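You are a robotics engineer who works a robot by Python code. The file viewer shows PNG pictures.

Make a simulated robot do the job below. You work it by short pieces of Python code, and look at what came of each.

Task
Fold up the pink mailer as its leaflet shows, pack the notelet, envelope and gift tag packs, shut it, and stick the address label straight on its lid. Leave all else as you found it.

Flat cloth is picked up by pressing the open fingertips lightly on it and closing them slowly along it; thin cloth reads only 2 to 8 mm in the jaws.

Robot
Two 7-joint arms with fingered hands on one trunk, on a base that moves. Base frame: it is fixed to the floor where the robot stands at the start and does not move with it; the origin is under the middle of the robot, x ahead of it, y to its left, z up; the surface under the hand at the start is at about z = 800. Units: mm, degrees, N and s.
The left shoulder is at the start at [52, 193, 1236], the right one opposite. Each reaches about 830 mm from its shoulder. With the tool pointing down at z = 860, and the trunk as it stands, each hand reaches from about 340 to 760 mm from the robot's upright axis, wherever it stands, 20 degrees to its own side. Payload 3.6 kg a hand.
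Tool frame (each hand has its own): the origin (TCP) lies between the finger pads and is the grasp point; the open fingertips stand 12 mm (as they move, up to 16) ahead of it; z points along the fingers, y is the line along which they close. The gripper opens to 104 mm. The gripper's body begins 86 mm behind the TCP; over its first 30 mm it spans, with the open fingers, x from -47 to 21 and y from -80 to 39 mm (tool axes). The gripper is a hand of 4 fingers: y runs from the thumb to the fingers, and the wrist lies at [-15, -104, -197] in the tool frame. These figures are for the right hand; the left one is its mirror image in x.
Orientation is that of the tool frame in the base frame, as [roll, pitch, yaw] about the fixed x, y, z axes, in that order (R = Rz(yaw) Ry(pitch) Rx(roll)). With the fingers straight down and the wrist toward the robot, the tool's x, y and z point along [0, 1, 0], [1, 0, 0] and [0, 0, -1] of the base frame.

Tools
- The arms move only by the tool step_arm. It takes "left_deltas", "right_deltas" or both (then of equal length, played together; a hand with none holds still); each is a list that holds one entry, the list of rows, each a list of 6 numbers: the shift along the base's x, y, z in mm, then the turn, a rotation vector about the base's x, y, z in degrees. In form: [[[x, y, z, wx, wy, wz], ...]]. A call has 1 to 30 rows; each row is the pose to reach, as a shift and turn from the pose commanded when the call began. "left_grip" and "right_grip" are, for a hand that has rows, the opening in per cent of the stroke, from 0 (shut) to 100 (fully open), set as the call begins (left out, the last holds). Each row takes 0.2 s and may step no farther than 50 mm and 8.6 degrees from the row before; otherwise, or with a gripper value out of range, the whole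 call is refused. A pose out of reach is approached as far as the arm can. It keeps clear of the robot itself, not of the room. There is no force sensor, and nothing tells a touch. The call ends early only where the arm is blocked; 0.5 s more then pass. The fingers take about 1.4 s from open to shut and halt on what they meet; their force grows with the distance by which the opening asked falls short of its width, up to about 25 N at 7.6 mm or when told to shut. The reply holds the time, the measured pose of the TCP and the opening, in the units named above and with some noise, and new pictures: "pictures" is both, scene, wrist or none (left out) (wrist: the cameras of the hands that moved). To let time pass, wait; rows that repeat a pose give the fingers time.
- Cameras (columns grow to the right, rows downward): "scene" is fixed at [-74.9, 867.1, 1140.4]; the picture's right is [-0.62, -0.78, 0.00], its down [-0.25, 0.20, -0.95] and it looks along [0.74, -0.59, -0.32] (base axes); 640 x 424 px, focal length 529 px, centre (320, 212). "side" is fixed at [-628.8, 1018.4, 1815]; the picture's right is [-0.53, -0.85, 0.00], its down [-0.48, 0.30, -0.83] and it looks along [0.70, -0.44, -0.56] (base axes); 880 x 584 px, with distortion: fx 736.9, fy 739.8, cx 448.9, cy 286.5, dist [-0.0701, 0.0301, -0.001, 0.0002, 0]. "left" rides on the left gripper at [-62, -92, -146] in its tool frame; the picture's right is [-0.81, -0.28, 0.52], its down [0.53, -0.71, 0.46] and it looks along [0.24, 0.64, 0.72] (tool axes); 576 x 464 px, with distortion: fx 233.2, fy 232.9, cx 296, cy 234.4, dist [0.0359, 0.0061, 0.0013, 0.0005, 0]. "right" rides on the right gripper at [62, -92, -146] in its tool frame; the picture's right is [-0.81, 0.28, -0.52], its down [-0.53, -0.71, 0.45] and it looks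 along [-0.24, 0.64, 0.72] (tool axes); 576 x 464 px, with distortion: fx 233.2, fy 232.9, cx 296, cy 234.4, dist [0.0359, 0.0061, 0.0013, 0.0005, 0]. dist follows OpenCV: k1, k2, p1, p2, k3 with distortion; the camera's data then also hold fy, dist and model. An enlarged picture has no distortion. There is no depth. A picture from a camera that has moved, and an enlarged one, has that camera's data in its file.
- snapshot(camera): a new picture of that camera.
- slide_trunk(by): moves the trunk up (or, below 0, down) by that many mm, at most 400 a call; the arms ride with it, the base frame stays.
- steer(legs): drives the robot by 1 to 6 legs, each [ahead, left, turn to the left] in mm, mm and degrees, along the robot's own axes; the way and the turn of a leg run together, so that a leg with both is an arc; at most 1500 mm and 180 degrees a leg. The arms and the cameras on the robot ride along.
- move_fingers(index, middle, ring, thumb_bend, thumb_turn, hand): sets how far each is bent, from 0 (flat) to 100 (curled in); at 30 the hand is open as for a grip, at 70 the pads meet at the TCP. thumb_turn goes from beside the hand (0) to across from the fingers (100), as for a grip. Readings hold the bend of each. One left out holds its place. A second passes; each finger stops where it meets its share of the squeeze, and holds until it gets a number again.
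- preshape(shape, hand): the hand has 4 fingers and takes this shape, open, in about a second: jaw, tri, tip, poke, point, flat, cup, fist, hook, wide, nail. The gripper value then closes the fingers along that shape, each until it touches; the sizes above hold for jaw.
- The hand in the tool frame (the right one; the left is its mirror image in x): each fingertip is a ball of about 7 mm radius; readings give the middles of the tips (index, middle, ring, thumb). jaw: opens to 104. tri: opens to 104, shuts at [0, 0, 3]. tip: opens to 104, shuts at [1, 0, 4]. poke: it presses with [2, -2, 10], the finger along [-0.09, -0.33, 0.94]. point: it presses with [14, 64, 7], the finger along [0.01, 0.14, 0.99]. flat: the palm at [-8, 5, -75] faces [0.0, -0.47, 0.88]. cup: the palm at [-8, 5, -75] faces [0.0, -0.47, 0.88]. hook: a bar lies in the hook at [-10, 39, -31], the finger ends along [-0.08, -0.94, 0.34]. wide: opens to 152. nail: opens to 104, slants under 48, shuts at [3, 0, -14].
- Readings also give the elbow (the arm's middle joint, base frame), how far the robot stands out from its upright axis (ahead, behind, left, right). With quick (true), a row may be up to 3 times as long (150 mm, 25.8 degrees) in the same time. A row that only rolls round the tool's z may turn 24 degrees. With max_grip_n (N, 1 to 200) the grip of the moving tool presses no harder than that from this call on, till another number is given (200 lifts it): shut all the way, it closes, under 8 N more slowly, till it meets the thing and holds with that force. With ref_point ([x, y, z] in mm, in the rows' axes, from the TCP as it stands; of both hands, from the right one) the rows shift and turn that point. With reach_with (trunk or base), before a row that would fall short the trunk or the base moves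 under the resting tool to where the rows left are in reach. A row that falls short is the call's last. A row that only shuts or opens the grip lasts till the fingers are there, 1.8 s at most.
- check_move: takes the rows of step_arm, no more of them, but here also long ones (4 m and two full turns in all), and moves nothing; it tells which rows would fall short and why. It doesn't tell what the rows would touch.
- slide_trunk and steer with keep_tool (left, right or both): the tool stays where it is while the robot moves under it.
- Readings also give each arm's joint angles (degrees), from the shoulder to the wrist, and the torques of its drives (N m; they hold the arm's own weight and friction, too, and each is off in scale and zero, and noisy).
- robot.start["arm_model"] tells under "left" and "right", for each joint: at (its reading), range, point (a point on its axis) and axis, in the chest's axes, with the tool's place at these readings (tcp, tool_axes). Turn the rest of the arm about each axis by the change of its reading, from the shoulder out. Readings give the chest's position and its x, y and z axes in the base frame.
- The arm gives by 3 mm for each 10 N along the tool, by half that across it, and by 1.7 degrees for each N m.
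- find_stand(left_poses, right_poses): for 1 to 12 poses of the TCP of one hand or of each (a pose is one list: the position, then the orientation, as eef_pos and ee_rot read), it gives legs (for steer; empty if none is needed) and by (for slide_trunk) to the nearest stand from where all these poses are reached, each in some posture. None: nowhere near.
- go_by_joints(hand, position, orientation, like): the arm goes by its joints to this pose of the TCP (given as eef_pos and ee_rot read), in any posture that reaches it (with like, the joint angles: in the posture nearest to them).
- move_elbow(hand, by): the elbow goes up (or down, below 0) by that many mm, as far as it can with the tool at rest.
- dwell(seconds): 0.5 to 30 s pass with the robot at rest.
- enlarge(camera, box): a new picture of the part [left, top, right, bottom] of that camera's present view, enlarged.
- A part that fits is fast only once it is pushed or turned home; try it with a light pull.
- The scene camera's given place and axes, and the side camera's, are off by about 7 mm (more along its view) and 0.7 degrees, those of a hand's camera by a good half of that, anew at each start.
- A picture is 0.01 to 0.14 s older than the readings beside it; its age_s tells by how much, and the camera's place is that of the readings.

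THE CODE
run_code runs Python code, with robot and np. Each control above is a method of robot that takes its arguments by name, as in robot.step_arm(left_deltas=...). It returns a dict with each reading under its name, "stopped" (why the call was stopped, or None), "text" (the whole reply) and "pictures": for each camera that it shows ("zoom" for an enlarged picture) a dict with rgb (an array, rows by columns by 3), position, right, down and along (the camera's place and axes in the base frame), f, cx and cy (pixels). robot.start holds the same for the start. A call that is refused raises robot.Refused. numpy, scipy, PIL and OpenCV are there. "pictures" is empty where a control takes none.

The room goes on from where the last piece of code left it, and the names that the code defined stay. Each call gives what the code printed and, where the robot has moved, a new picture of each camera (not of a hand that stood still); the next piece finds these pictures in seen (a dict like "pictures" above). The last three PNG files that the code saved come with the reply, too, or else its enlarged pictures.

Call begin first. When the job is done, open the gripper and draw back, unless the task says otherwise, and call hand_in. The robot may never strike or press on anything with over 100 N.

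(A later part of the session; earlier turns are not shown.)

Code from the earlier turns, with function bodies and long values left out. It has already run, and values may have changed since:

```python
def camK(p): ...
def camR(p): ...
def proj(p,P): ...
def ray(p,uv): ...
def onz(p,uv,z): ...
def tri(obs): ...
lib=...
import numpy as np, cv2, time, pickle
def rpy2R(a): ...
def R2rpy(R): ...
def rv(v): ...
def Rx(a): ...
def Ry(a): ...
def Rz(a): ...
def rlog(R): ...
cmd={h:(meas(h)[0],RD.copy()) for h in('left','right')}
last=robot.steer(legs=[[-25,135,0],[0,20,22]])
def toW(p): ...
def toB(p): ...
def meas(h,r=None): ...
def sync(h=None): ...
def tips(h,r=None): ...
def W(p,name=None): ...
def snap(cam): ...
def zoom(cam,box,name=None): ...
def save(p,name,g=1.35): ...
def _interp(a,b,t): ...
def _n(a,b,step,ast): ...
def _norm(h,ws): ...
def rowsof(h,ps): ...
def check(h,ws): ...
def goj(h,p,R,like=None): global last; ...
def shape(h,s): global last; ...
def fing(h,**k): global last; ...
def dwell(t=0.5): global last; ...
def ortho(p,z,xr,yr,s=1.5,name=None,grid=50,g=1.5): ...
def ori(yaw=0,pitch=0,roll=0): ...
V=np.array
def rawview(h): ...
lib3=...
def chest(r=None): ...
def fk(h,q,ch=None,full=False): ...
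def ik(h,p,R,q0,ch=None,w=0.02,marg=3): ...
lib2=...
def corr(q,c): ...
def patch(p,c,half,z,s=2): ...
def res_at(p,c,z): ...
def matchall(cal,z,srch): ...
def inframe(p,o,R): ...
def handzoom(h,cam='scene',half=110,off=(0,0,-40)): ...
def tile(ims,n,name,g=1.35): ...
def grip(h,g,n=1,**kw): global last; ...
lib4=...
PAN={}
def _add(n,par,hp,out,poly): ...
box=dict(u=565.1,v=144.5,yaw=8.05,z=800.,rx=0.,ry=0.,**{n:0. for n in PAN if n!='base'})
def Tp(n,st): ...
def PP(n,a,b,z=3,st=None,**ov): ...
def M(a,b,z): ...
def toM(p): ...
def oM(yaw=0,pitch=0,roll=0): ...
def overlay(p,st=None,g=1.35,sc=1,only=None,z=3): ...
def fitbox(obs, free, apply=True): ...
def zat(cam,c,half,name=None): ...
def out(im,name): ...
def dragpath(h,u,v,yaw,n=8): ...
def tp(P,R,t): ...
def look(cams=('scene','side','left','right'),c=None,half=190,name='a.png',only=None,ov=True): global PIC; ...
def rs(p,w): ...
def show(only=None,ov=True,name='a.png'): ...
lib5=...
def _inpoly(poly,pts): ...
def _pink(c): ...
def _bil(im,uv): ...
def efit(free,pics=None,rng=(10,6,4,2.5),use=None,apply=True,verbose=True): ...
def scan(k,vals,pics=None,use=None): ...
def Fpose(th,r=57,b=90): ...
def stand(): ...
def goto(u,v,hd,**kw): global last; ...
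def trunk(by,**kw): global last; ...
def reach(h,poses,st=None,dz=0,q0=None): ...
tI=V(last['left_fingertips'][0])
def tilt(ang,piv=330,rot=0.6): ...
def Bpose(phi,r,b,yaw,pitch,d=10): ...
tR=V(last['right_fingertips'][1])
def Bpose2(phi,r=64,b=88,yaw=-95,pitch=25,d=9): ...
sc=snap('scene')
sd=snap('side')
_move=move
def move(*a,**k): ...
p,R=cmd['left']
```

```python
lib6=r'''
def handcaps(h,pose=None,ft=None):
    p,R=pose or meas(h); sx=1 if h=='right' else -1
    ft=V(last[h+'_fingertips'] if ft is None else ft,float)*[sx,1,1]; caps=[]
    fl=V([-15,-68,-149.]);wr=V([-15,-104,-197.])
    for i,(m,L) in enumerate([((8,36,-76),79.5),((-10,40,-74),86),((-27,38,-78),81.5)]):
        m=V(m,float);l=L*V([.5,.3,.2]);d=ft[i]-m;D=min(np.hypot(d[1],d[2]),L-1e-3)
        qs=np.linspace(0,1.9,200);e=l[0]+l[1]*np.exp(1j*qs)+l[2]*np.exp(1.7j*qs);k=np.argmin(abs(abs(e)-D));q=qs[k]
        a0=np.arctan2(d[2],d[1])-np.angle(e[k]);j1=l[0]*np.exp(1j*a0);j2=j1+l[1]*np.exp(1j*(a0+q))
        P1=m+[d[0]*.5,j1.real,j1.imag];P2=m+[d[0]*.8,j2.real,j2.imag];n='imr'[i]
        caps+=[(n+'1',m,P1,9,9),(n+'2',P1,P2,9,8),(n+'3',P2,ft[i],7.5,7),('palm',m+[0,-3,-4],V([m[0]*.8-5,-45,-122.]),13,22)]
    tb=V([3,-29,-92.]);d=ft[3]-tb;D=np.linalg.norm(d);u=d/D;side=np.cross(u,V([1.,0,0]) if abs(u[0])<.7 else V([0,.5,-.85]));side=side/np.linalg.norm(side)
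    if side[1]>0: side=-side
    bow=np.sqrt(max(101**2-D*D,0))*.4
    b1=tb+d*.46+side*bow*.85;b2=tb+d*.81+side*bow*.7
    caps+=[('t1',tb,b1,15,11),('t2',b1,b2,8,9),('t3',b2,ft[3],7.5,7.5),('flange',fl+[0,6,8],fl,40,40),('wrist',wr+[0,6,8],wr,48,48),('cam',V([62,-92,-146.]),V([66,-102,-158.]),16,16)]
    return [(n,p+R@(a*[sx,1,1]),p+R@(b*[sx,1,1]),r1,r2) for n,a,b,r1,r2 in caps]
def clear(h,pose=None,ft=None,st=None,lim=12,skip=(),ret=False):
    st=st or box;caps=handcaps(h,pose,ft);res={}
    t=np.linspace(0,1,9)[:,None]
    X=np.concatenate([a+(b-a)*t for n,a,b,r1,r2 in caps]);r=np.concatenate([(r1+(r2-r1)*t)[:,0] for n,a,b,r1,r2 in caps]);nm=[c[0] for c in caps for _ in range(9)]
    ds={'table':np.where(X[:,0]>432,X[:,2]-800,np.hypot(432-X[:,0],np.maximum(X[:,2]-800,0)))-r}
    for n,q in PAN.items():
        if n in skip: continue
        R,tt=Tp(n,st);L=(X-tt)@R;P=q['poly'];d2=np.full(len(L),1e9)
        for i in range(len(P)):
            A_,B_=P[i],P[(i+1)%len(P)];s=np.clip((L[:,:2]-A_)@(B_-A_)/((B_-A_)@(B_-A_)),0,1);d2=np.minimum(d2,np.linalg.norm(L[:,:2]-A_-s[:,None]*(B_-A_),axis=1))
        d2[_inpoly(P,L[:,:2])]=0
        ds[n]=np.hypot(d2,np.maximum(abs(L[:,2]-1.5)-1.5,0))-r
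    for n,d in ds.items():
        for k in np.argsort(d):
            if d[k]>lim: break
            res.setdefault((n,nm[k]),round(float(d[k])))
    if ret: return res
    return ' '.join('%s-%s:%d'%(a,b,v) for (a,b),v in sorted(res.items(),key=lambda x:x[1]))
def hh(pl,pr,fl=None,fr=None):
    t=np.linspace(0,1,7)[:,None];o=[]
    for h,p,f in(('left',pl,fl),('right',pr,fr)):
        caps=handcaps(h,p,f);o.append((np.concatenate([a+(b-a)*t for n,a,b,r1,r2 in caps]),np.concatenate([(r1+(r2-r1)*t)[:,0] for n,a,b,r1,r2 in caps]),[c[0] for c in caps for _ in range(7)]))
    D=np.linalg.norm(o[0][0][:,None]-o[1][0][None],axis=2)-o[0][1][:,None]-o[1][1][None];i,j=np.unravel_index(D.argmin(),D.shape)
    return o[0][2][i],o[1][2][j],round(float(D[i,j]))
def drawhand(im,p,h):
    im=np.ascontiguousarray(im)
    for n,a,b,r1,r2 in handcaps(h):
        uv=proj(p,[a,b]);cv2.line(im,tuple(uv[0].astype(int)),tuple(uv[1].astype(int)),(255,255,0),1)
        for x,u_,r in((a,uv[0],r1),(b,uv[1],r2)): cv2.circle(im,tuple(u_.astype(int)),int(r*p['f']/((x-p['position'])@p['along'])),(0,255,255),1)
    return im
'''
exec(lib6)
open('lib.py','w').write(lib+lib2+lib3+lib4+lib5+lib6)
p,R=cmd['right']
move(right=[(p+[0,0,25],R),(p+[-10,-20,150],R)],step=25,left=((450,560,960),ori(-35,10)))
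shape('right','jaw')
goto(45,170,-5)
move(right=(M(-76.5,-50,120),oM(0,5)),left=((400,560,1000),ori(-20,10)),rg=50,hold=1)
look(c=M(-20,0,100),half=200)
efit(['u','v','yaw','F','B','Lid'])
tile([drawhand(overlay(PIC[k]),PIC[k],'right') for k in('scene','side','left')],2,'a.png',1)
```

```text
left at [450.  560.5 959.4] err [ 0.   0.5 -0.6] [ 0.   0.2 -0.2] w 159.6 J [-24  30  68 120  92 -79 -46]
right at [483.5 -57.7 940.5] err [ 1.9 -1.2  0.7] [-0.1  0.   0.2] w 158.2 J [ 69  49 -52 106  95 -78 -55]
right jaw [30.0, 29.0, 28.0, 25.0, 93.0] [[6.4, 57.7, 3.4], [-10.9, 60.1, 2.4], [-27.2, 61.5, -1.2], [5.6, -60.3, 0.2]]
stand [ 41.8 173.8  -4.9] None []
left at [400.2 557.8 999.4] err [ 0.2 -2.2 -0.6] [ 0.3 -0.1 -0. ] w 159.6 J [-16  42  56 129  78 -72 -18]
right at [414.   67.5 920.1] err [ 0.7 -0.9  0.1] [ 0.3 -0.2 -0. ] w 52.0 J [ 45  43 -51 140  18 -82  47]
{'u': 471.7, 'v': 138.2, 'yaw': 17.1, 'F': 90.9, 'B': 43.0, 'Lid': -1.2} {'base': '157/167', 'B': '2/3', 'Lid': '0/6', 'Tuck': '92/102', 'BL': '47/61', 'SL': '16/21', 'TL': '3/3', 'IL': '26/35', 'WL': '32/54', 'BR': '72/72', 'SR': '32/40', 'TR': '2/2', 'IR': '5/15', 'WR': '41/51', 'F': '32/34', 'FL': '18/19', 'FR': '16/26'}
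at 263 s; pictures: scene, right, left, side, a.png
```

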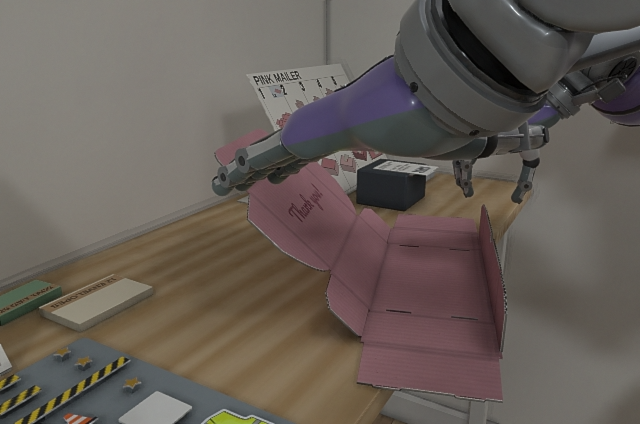

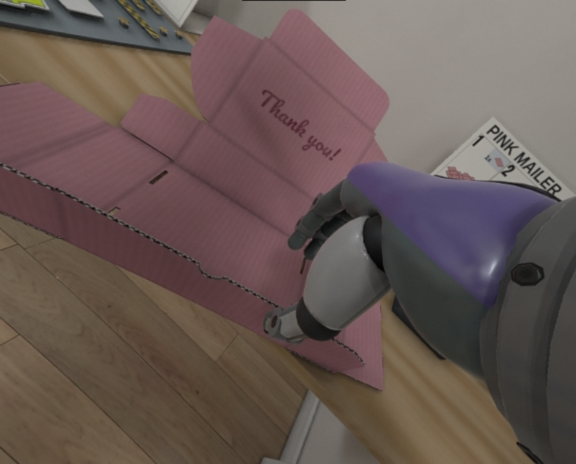

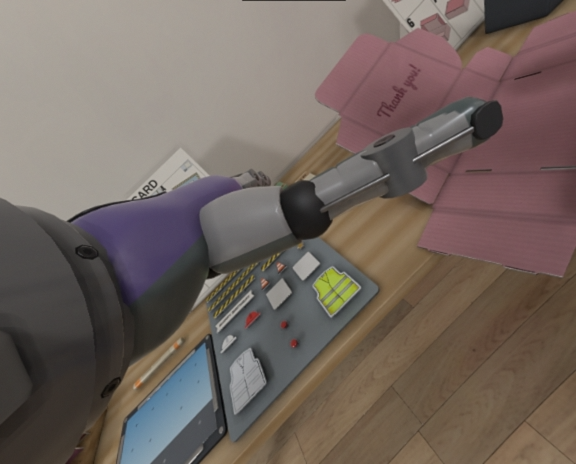

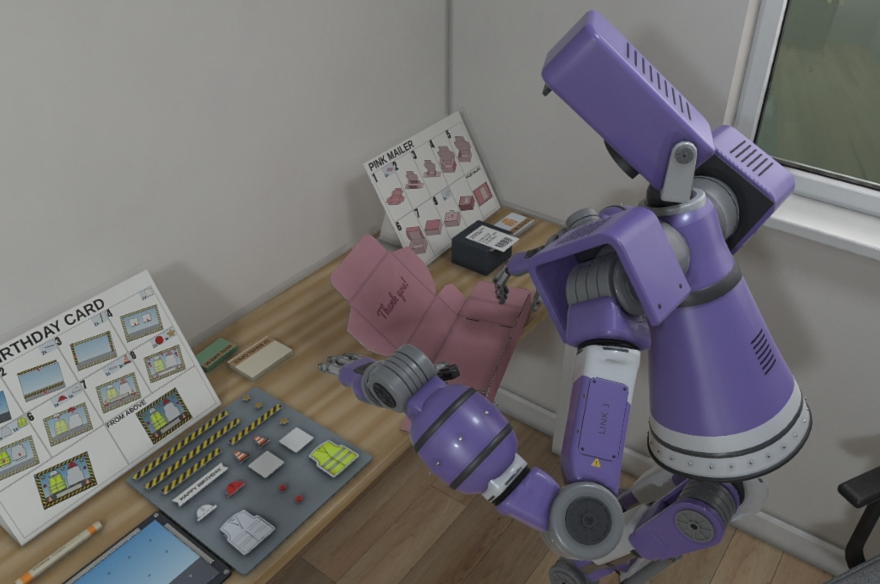

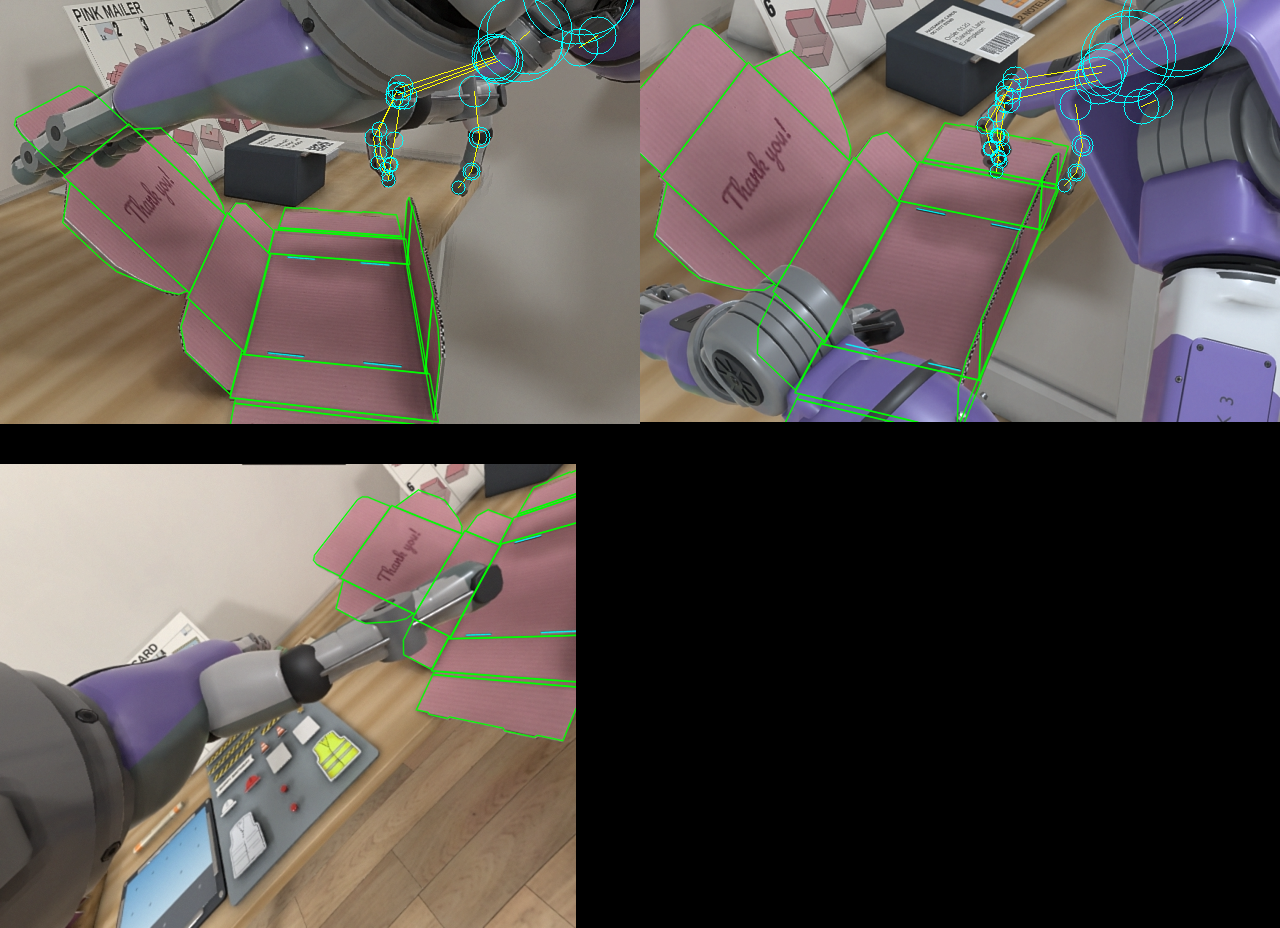

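```python
move(right=(M(-76.5,-50,48),oM(0,5)),step=20,hold=1)
grip('right',0,max_grip_n=10)
move(right=dragpath('right',535,165,9,10),hold=2)
box.update(u=535,v=165,yaw=9)
grip('right',45)
p,R=cmd['right']; move(right=(p+[0,0,75],R),hold=1)
look(c=M(0,0,80),half=200)
efit(['u','v','yaw'],rng=(15,10,6));efit(['u','v','yaw','F','B','Lid']);show()
fing('right',index=24,middle=24,ring=22,thumb_bend=66,thumb_turn=100);dwell(1.5);print(last['right_fingertips'])
tT=V(last['right_fingertips'][3])
hold_=tp(M(-86,85,13),oM(0,-2),tT)
for B in(110,125,135): print(B,clear('right',hold_,st=dict(box,B=B,Lid=0),lim=25))
st=(140,230,-18)
reach('right',[tp(M(-86,85,100),oM(0,-2),tT),hold_],st)
reach('left',[Bpose2(38,80,215,-88,22,14),Bpose2(38,68,88,-90,22,10),Bpose2(90),Bpose2(130)],st)
```

```text
right at [415.4  69.8 849.4] err [2.1 1.8 1.4] [ 0.2 -0.1  0. ] w 52.1 J [ 38  43 -55 130   9 -70  46]
right grip 0 w 0.4 [71.0, 70.0, 70.0, 70.0, 100.0] [[6.1, 5.2, 3.7], [-12.0, 5.7, 5.1], [-27.9, 5.3, 0.7], [0.5, -8.0, 2.7]]
right at [466.7 104.7 848.3] err [-0.5  1.1  0.3] [-0.1  0.2  0.3] w 0.4 J [ 44  29 -56 120   5 -78  49]
right grip 45 w 45.9 [52.0, 52.0, 52.0, 53.0, 100.0] [[6.0, 29.7, 3.1], [-9.9, 32.1, 4.5], [-26.8, 32.0, -0.2], [0.0, -30.4, 2.7]]
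right at [467.6 104.4 922.5] err [ 0.3  0.7 -0.5] [-0.2  0.1  0.2] w 45.9 J [ 50  28 -52 128  12 -91  48]
{'u': 536.3, 'v': 161.2, 'yaw': 4.4} {'base': '89/114', 'F': '9/98', 'B': '4/6', 'Tuck': '9/44', 'FL': '20/55', 'BL': '45/49', 'SL': '29/46', 'TL': '1/3', 'IL': '38/56', 'WL': '47/96', 'FR': '10/44', 'BR': '77/78', 'SR': '22/53', 'TR': '0/2', 'IR': '0/37', 'WR': '28/56', 'Lid': '0/3'}
{'u': 535.2, 'v': 159.8, 'yaw': 4.4, 'F': 96.1, 'B': 41.0, 'Lid': -1.5} {'base': '102/110', 'F': '82/85', 'B': '3/6', 'Lid': '1/6', 'Tuck': '136/144', 'FL': '20/32', 'BL': '24/42', 'SL': '33/35', 'TL': '3/5', 'IL': '55/60', 'WL': '28/77', 'FR': '50/55', 'BR': '58/71', 'SR': '33/41', 'IR': '12/20', 'WR': '39/49'}
right [36.0, 33.0, 34.0, 66.0, 100.0] [[5.5, 51.7, 2.9], [-11.1, 54.7, 5.0], [-27.6, 54.2, -0.4], [0.0, -11.8, 2.2]]
[[6.7, 67.6, -1.0], [-12.2, 69.6, 2.7], [-28.2, 69.1, -4.1], [0.0, -12.6, 2.5]]
110 base-m3:0 F-t3:2 table-m3:3 base-i3:4 table-t3:6 base-t3:6 table-i3:7 base-r3:7 table-r3:10 F-t2:13 base-m2:16 table-m2:19 base-i2:19 F-palm:19 F-t1:20 table-t2:21 table-i2:22 base-r2:22 SL-i3:22 FL-t3:24
125 base-m3:0 F-t3:2 table-m3:3 base-i3:4 table-t3:6 base-t3:6 table-i3:7 base-r3:7 table-r3:10 F-t2:13 base-m2:16 table-m2:19 base-i2:19 F-palm:19 F-t1:20 table-t2:21 table-i2:22 base-r2:22 SL-i3:22 Lid-palm:23 FL-t3:24
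135 Tuck-wrist:-11 Tuck-flange:-8 Lid-palm:-2 base-m3:0 F-t3:2 table-m3:3 Lid-r1:3 base-i3:4 Lid-m1:4 Lid-i1:5 table-t3:6 base-t3:6 WL-palm:6 table-i3:7 base-r3:7 table-r3:10 Lid-flange:10 Tuck-palm:11 WL-i1:11 Lid-m2:12 F-t2:13 Lid-r2:13 base-m2:16 table-m2:19 base-i2:19 F-palm:19 F-t1:20 table-t2:21 table-i2:22 base-r2:22 B-m2:22 Lid-i2:22 SL-i3:22 B-m1:23 FL-t3:24 WL-i2:25 WL-m1:25
right tcp [455.6 238.9 902.1] err 0.0 [  47    6  -72  126   -1 -106   53] elbow [266.5 -17.9 960.9] wrist [ 359.5  216.5 1102.9]
right tcp [455.6 238.9 815.1] err 0.0 [ 42  11 -77 116  -6 -90  57] elbow [233.5 -35.7 950.5] wrist [ 359.5  216.5 1015.9]
left tcp [669.3 466.1 781.3] err 0.1 [  40   33   22   47   79  -95 -106] elbow [ 406.7  534.6 1005.4] wrist [665.3 637.3 925.2]
left tcp [669.9 338.4 777.3] err 0.0 [ 37  21  16  64  74 -89 -94] elbow [388.3 477.2 969.6] wrist [671.9 509.7 921.1]
left tcp [576.9 329.  811.2] err 0.0 [  30   20   18   73   79 -102  -58] elbow [354.5 483.2 956.4] wrist [640.4 512.7 921.9]
left tcp [528.8 325.  804.7] err 0.0 [  22   17   20   82   80 -102  -53] elbow [309.9 484.1 943.8] wrist [596.4 509.8 911.1]
at 274 s; pictures: scene, right, side, a.png
```

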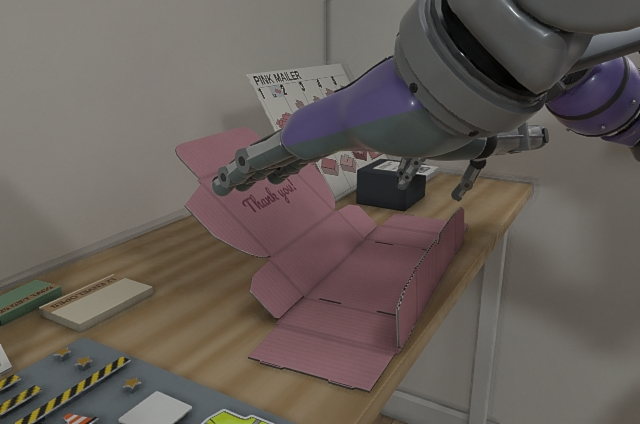

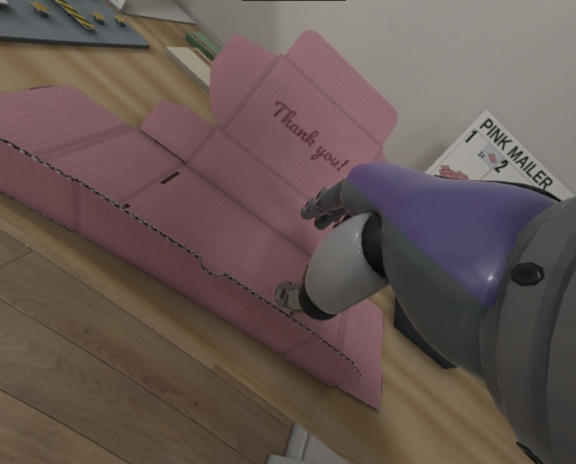

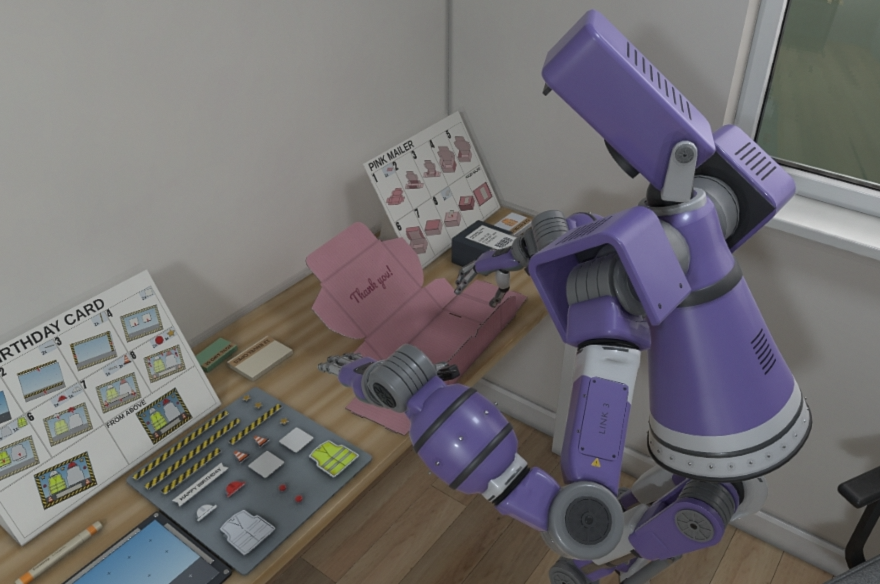

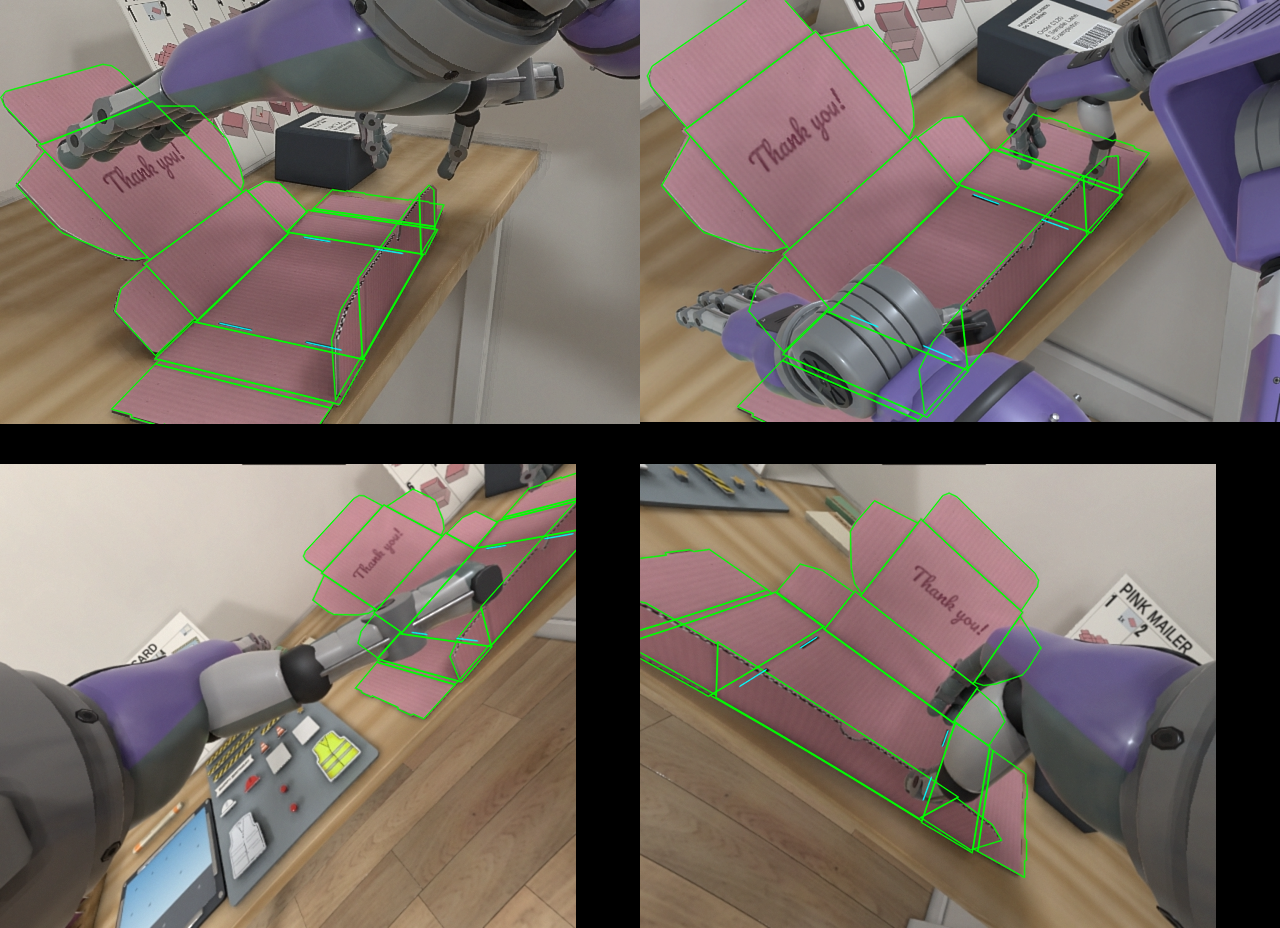

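```python
goto(*st)
move(right=tp(M(-92,82,110),oM(0,0),tT),left=tp(M(120,230,130),oM(-80,20),tI),hold=1)
move(right=tp(M(-90,82,25),oM(0,-2),tT),step=20,hold=1)
move(right=tp(M(-87,82,7.5),oM(0,-2),tT),step=6,hold=2); print(toM(tips('right')),last['right_joint torques'])
move(left=[Bpose2(35,80,215,-88,22,14)],step=25)
move(left=[Bpose2(35,76,140,-88,22,12),Bpose2(36,68,88,-90,22,10)],step=20,hold=1)
print(toM(tips('left')))
def Bpose2(phi,r=63,b=88,yaw=-95,pitch=25,d=9):
    R0=oM(yaw,pitch); ax=R0@V([0,.766,.643]); roll=-np.clip((phi-45)*0.5,0,25)
    return tp(PP('B',76.5+r,b,1.5-d,B=phi),rv(ax*roll)@R0,tI)
move(left=[Bpose2(p,yaw=-90-(p-38)*.1) for p in range(42,91,6)],step=12,hold=2)
box.update(B=85,Lid=0,Tuck=0)
look(c=M(30,0,110),half=210)
print(toM(tips('left')),toM(tips('right')))
```

```text
stand [143.2 228.4 -17.7] None []
left at [628.2 479.9 872.3] err [-0.3 -0.4 -2.2] [-0.   0.1 -0.2] w 159.6 J [ 11  48  20  85 104 -78 -80]
right at [450.  236.3 911.3] err [ 0.3  0.8 -1.2] [ 0.3 -0.1  0.1] w 66.0 J [  47    6  -73  129   -3 -108   52]
right at [452.  236.4 824.3] err [ 0.2  0.7 -2.8] [-0.1 -0.3  0.2] w 66.0 J [ 42  11 -76 118  -6 -92  56]
right at [454.  236.  812.6] err [-0.8  0.1  3. ] [ 0.1 -1.5  0.1] w 66.0 J [ 41  12 -77 116  -8 -89  56]
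[[ -7.5  89.   13. ]
 [ -5.2  71.2   9.4]
 [ -4.6  54.7  16.4]
 [-87.7  82.1  10.2]] [5.84, -0.73, -0.85, 5.2, 0.0, -0.02, -0.06]
left at [672.4 466.9 777. ] err [ 1.1  0.7 -0.5] [-0.3 -0.1  0. ] w 159.6 J [  40   41    2   44   98  -87 -108]
left at [671.2 340.7 776.7] err [0.1 2.3 1.5] [-0.2 -0.1 -0.1] w 159.5 J [ 36  32  -2  63  92 -77 -93]
[[137.9  89.6  36. ]
 [160.   79.   35.4]
 [182.7  88.3  35.2]
 [ 41.5 235.3  41.2]]
left at [594.6 331.1 803.4] err [-0.3  0.5 -0.3] [-0.1  0.1  0. ] w 163.9 J [ 29  35  -3  73 100 -83 -70]
[[ 93.   85.5  75.5]
 [106.6  77.6  56.3]
 [127.3  87.3  47.4]
 [ -5.6 232.1 101.7]] [[ -7.4  89.   12.9]
 [ -5.1  71.2   9.3]
 [ -4.5  54.7  16.3]
 [-88.9  83.    9.7]]
at 288 s; pictures: scene, right, left, side, a.png
```

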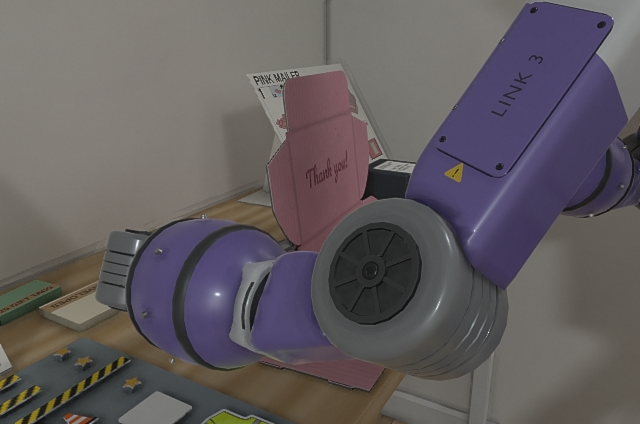

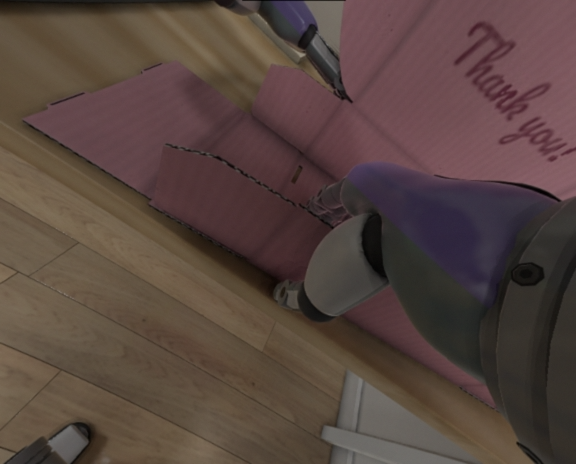

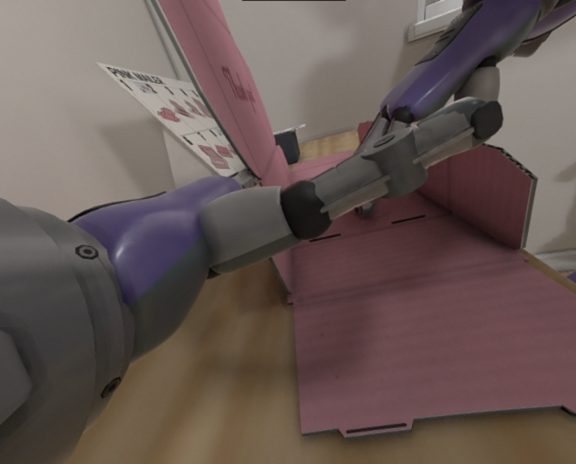

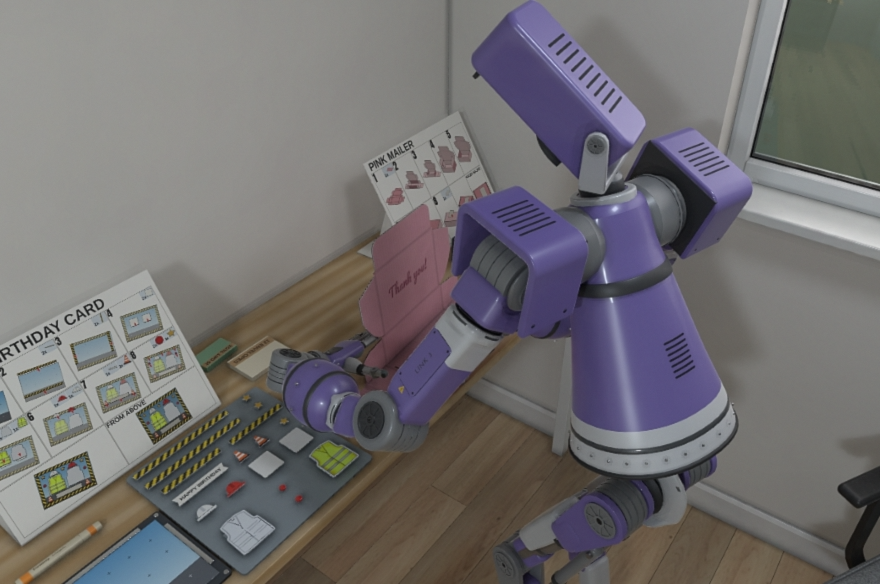

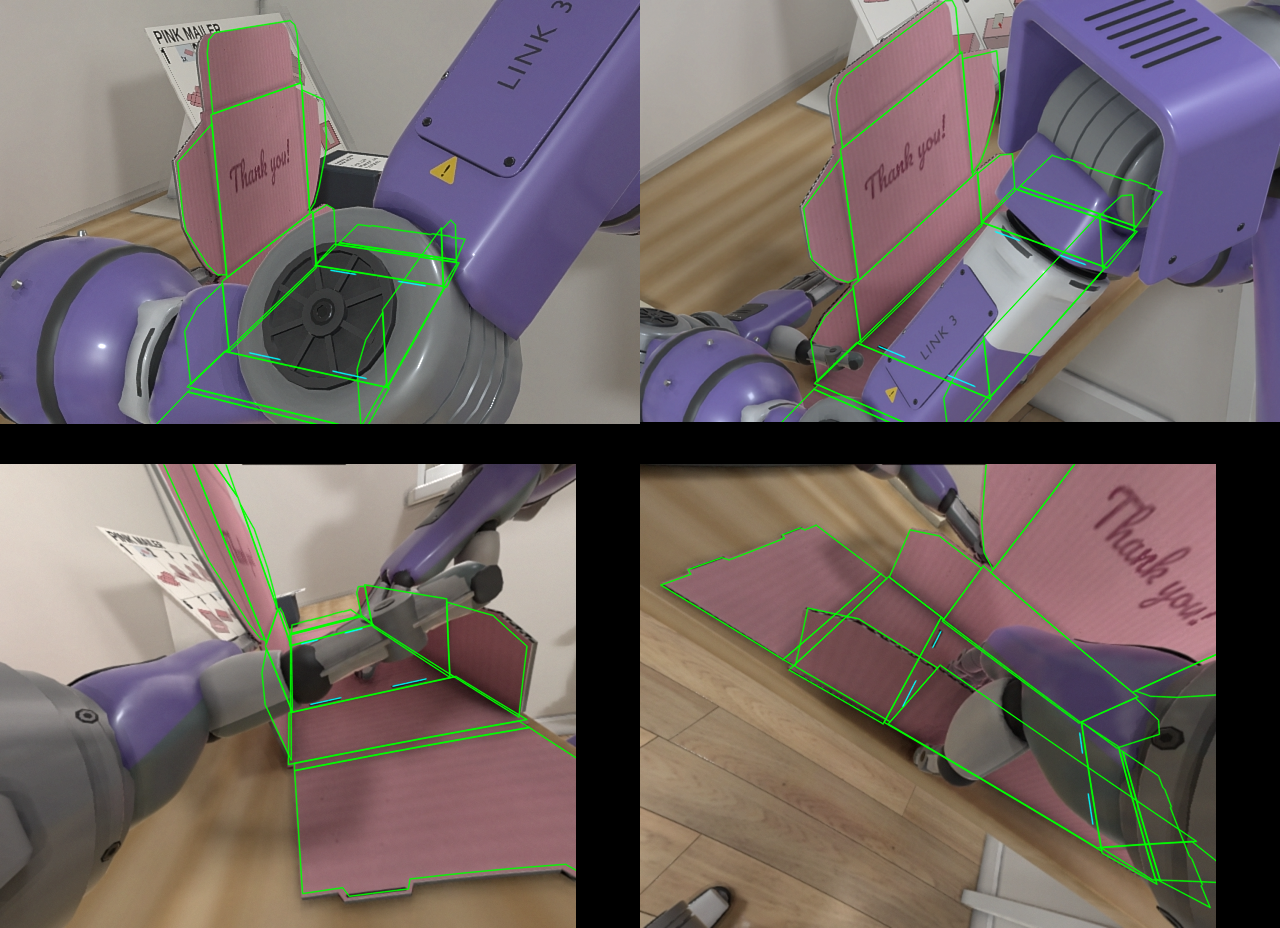

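```python
efit(['u','v','yaw','F','B','Lid'])
move(left=[Bpose2(p,r=63-(p-90)*.2,yaw=-95-(p-90)*.1) for p in range(95,131,5)],step=12,hold=2)
box.update(B=118,Lid=0,Tuck=0)
look(c=M(0,0,110),half=210)
scan('B',range(108,130,4),use=['B','BL','BR','Lid','WL','WR','Tuck']);efit(['u','v','yaw','F','B','Lid']);show()
print(toM(tips('left')),clear('right',lim=20),hh(None,None))
```

```text
{'u': 535.8, 'v': 161.0, 'yaw': 4.3, 'F': 94.6, 'B': 83.6, 'Lid': 0.2} {'B': '2/4', 'Lid': '1/2', 'Tuck': '64/69', 'WL': '37/53', 'BR': '18/23', 'WR': '32/37', 'base': '39/48', 'BL': '28/33', 'SL': '10/13', 'TL': '4/4', 'IL': '52/52', 'SR': '3/4', 'F': '7/7', 'FL': '32/42', 'FR': '9/12'}
left at [559.2 331.6 790.1] err [-0.8  1.5  0.7] [-0.2 -0.   0.5] w 163.6 J [ 24  35  -3  76 100 -84 -71]
B [(26, 106.6), (24, 113.5), (24, 112.6), (18, 114.3)]
{'u': 535.9, 'v': 160.8, 'yaw': 4.3, 'F': 94.3, 'B': 106.3, 'Lid': 0.7} {'Lid': '1/1', 'BR': '6/7', 'WR': '7/7', 'base': '46/58', 'B': '1/1', 'BL': '17/18', 'TL': '4/5', 'F': '5/12', 'FL': '35/39', 'SL': '10/15', 'IL': '55/56', 'SR': '4/5', 'TR': '1/1', 'IR': '6/6', 'FR': '2/4'}
[[ 55.4  87.5  53.9]
 [ 68.3  78.1  41.5]
 [ 89.1  86.9  31.8]
 [-34.5 237.6  91.5]] base-m3:-1 table-t3:2 table-m3:2 base-i3:3 F-t3:5 table-i3:6 base-r3:6 base-t3:7 table-r3:9 base-m2:15 F-palm:16 F-t2:16 table-t2:18 table-m2:18 base-i2:18 ('i3', 'm2', 51)
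at 291 s; pictures: scene, left, side, a.png
```

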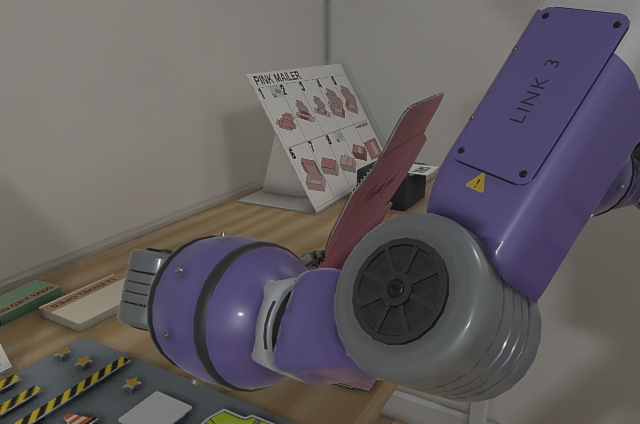

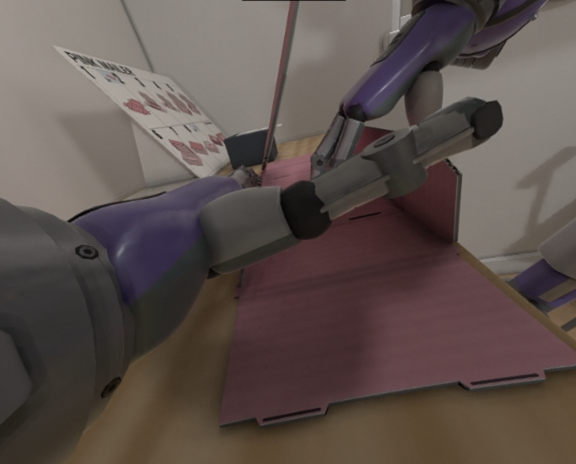

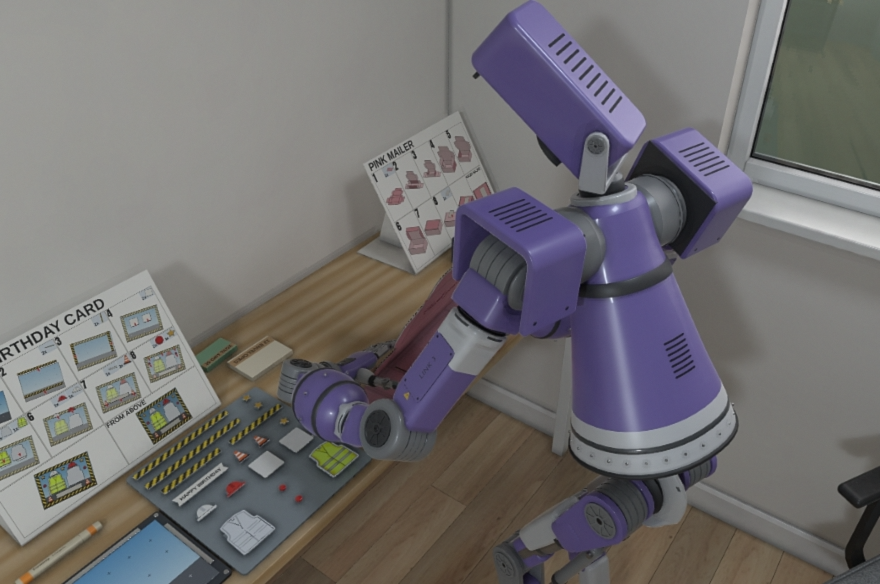

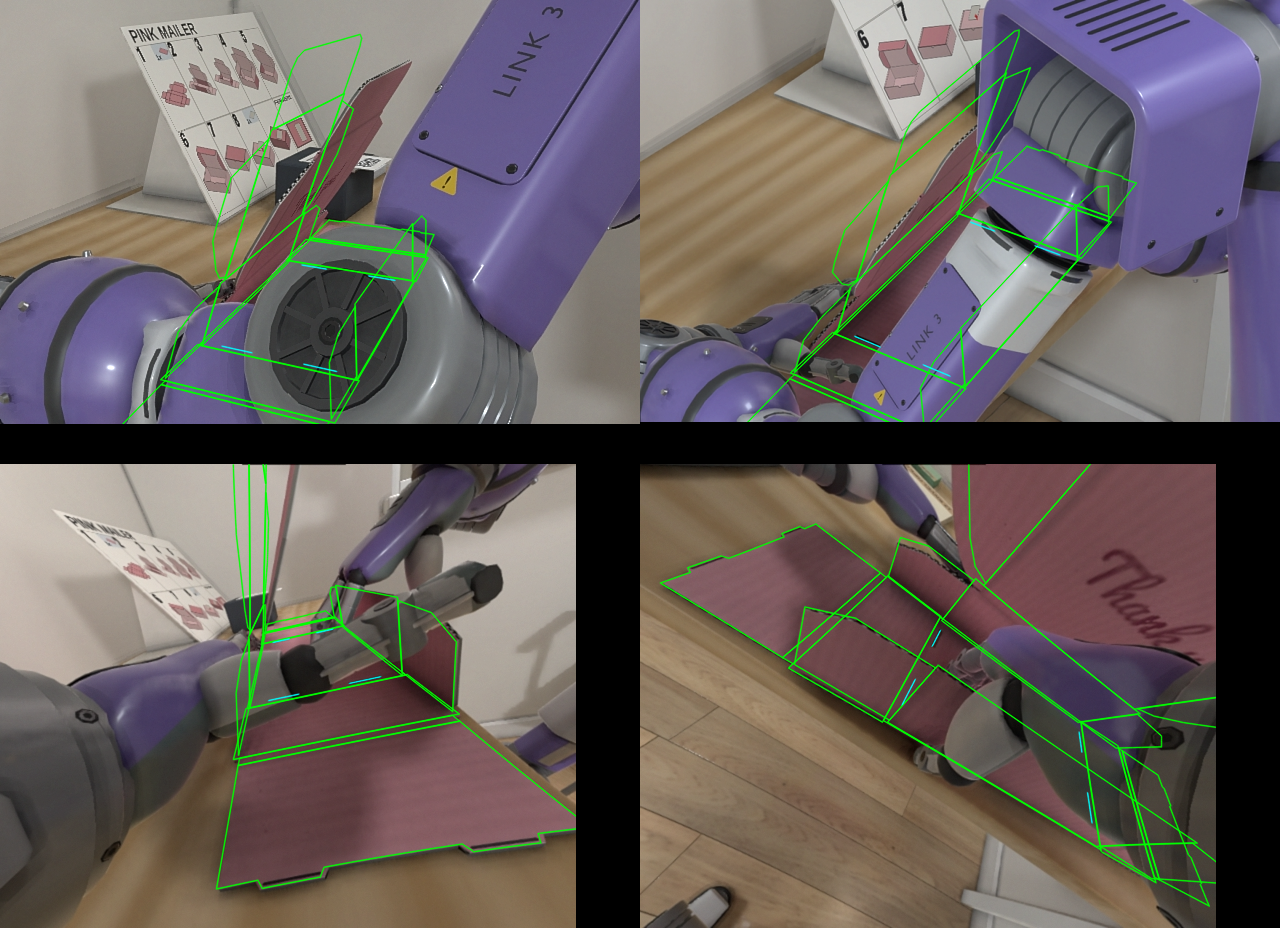

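```python
box.update(B=120,Lid=0)
fitbox([(PIC['scene'],('Tuck',360,-92),(411,62)),(PIC['scene'],('Tuck',360,92),(363,82))],['B'])
move(left=[Bpose2(p,r=55,yaw=-99) for p in (133,136)],step=12,hold=3)
print(toM(tips('left')))
pb=zat('scene',M(0,0,110),210,'b.png')
move(left=[Bpose2(p,r=60,yaw=-95) for p in (125,115,105,95,85,75,65)],step=12,hold=3)
box.update(B=90,Lid=0,Tuck=0)
look(c=M(30,0,110),half=210)
scan('B',range(80,102,4),use=['B','BL','BR','Lid','WL','WR','Tuck']);efit(['u','v','yaw','F','B','Lid']);show()
```

```text
{'B': 118.4} res [-0.1 -1.2 -0.9  3.7]
left at [554.7 331.9 785.9] err [-0.5  2.4 -0.3] [-0.4  0.3  0.3] w 163.7 J [ 24  35  -3  76 100 -84 -72]
[[ 52.   87.8  58.4]
 [ 64.4  77.3  37.9]
 [ 84.5  87.5  27.6]
 [-38.2 238.8  87.5]]
left at [636.7 334.9 788.8] err [-0.7  1.1 -0.2] [0.1 0.2 0. ] w 159.1 J [ 35  33  -4  64  97 -82 -86]
B [(128, 92.4), (99, 92.7), (32, 83.4), (24, 88.8)]
{'u': 536.0, 'v': 160.2, 'yaw': 4.3, 'F': 94.5, 'B': 91.8, 'Lid': 0.9} {'Lid': '1/2', 'Tuck': '72/78', 'WL': '15/28', 'WR': '16/21', 'B': '2/2', 'FL': '27/34', 'BL': '29/35', 'SL': '7/11', 'BR': '7/7', 'base': '32/50', 'F': '17/17', 'TL': '2/3', 'IL': '38/44', 'FR': '8/10', 'TR': '1/1', 'IR': '1/4', 'SR': '2/3'}
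at 296 s; pictures: scene, left, side, b.png, a.png
```

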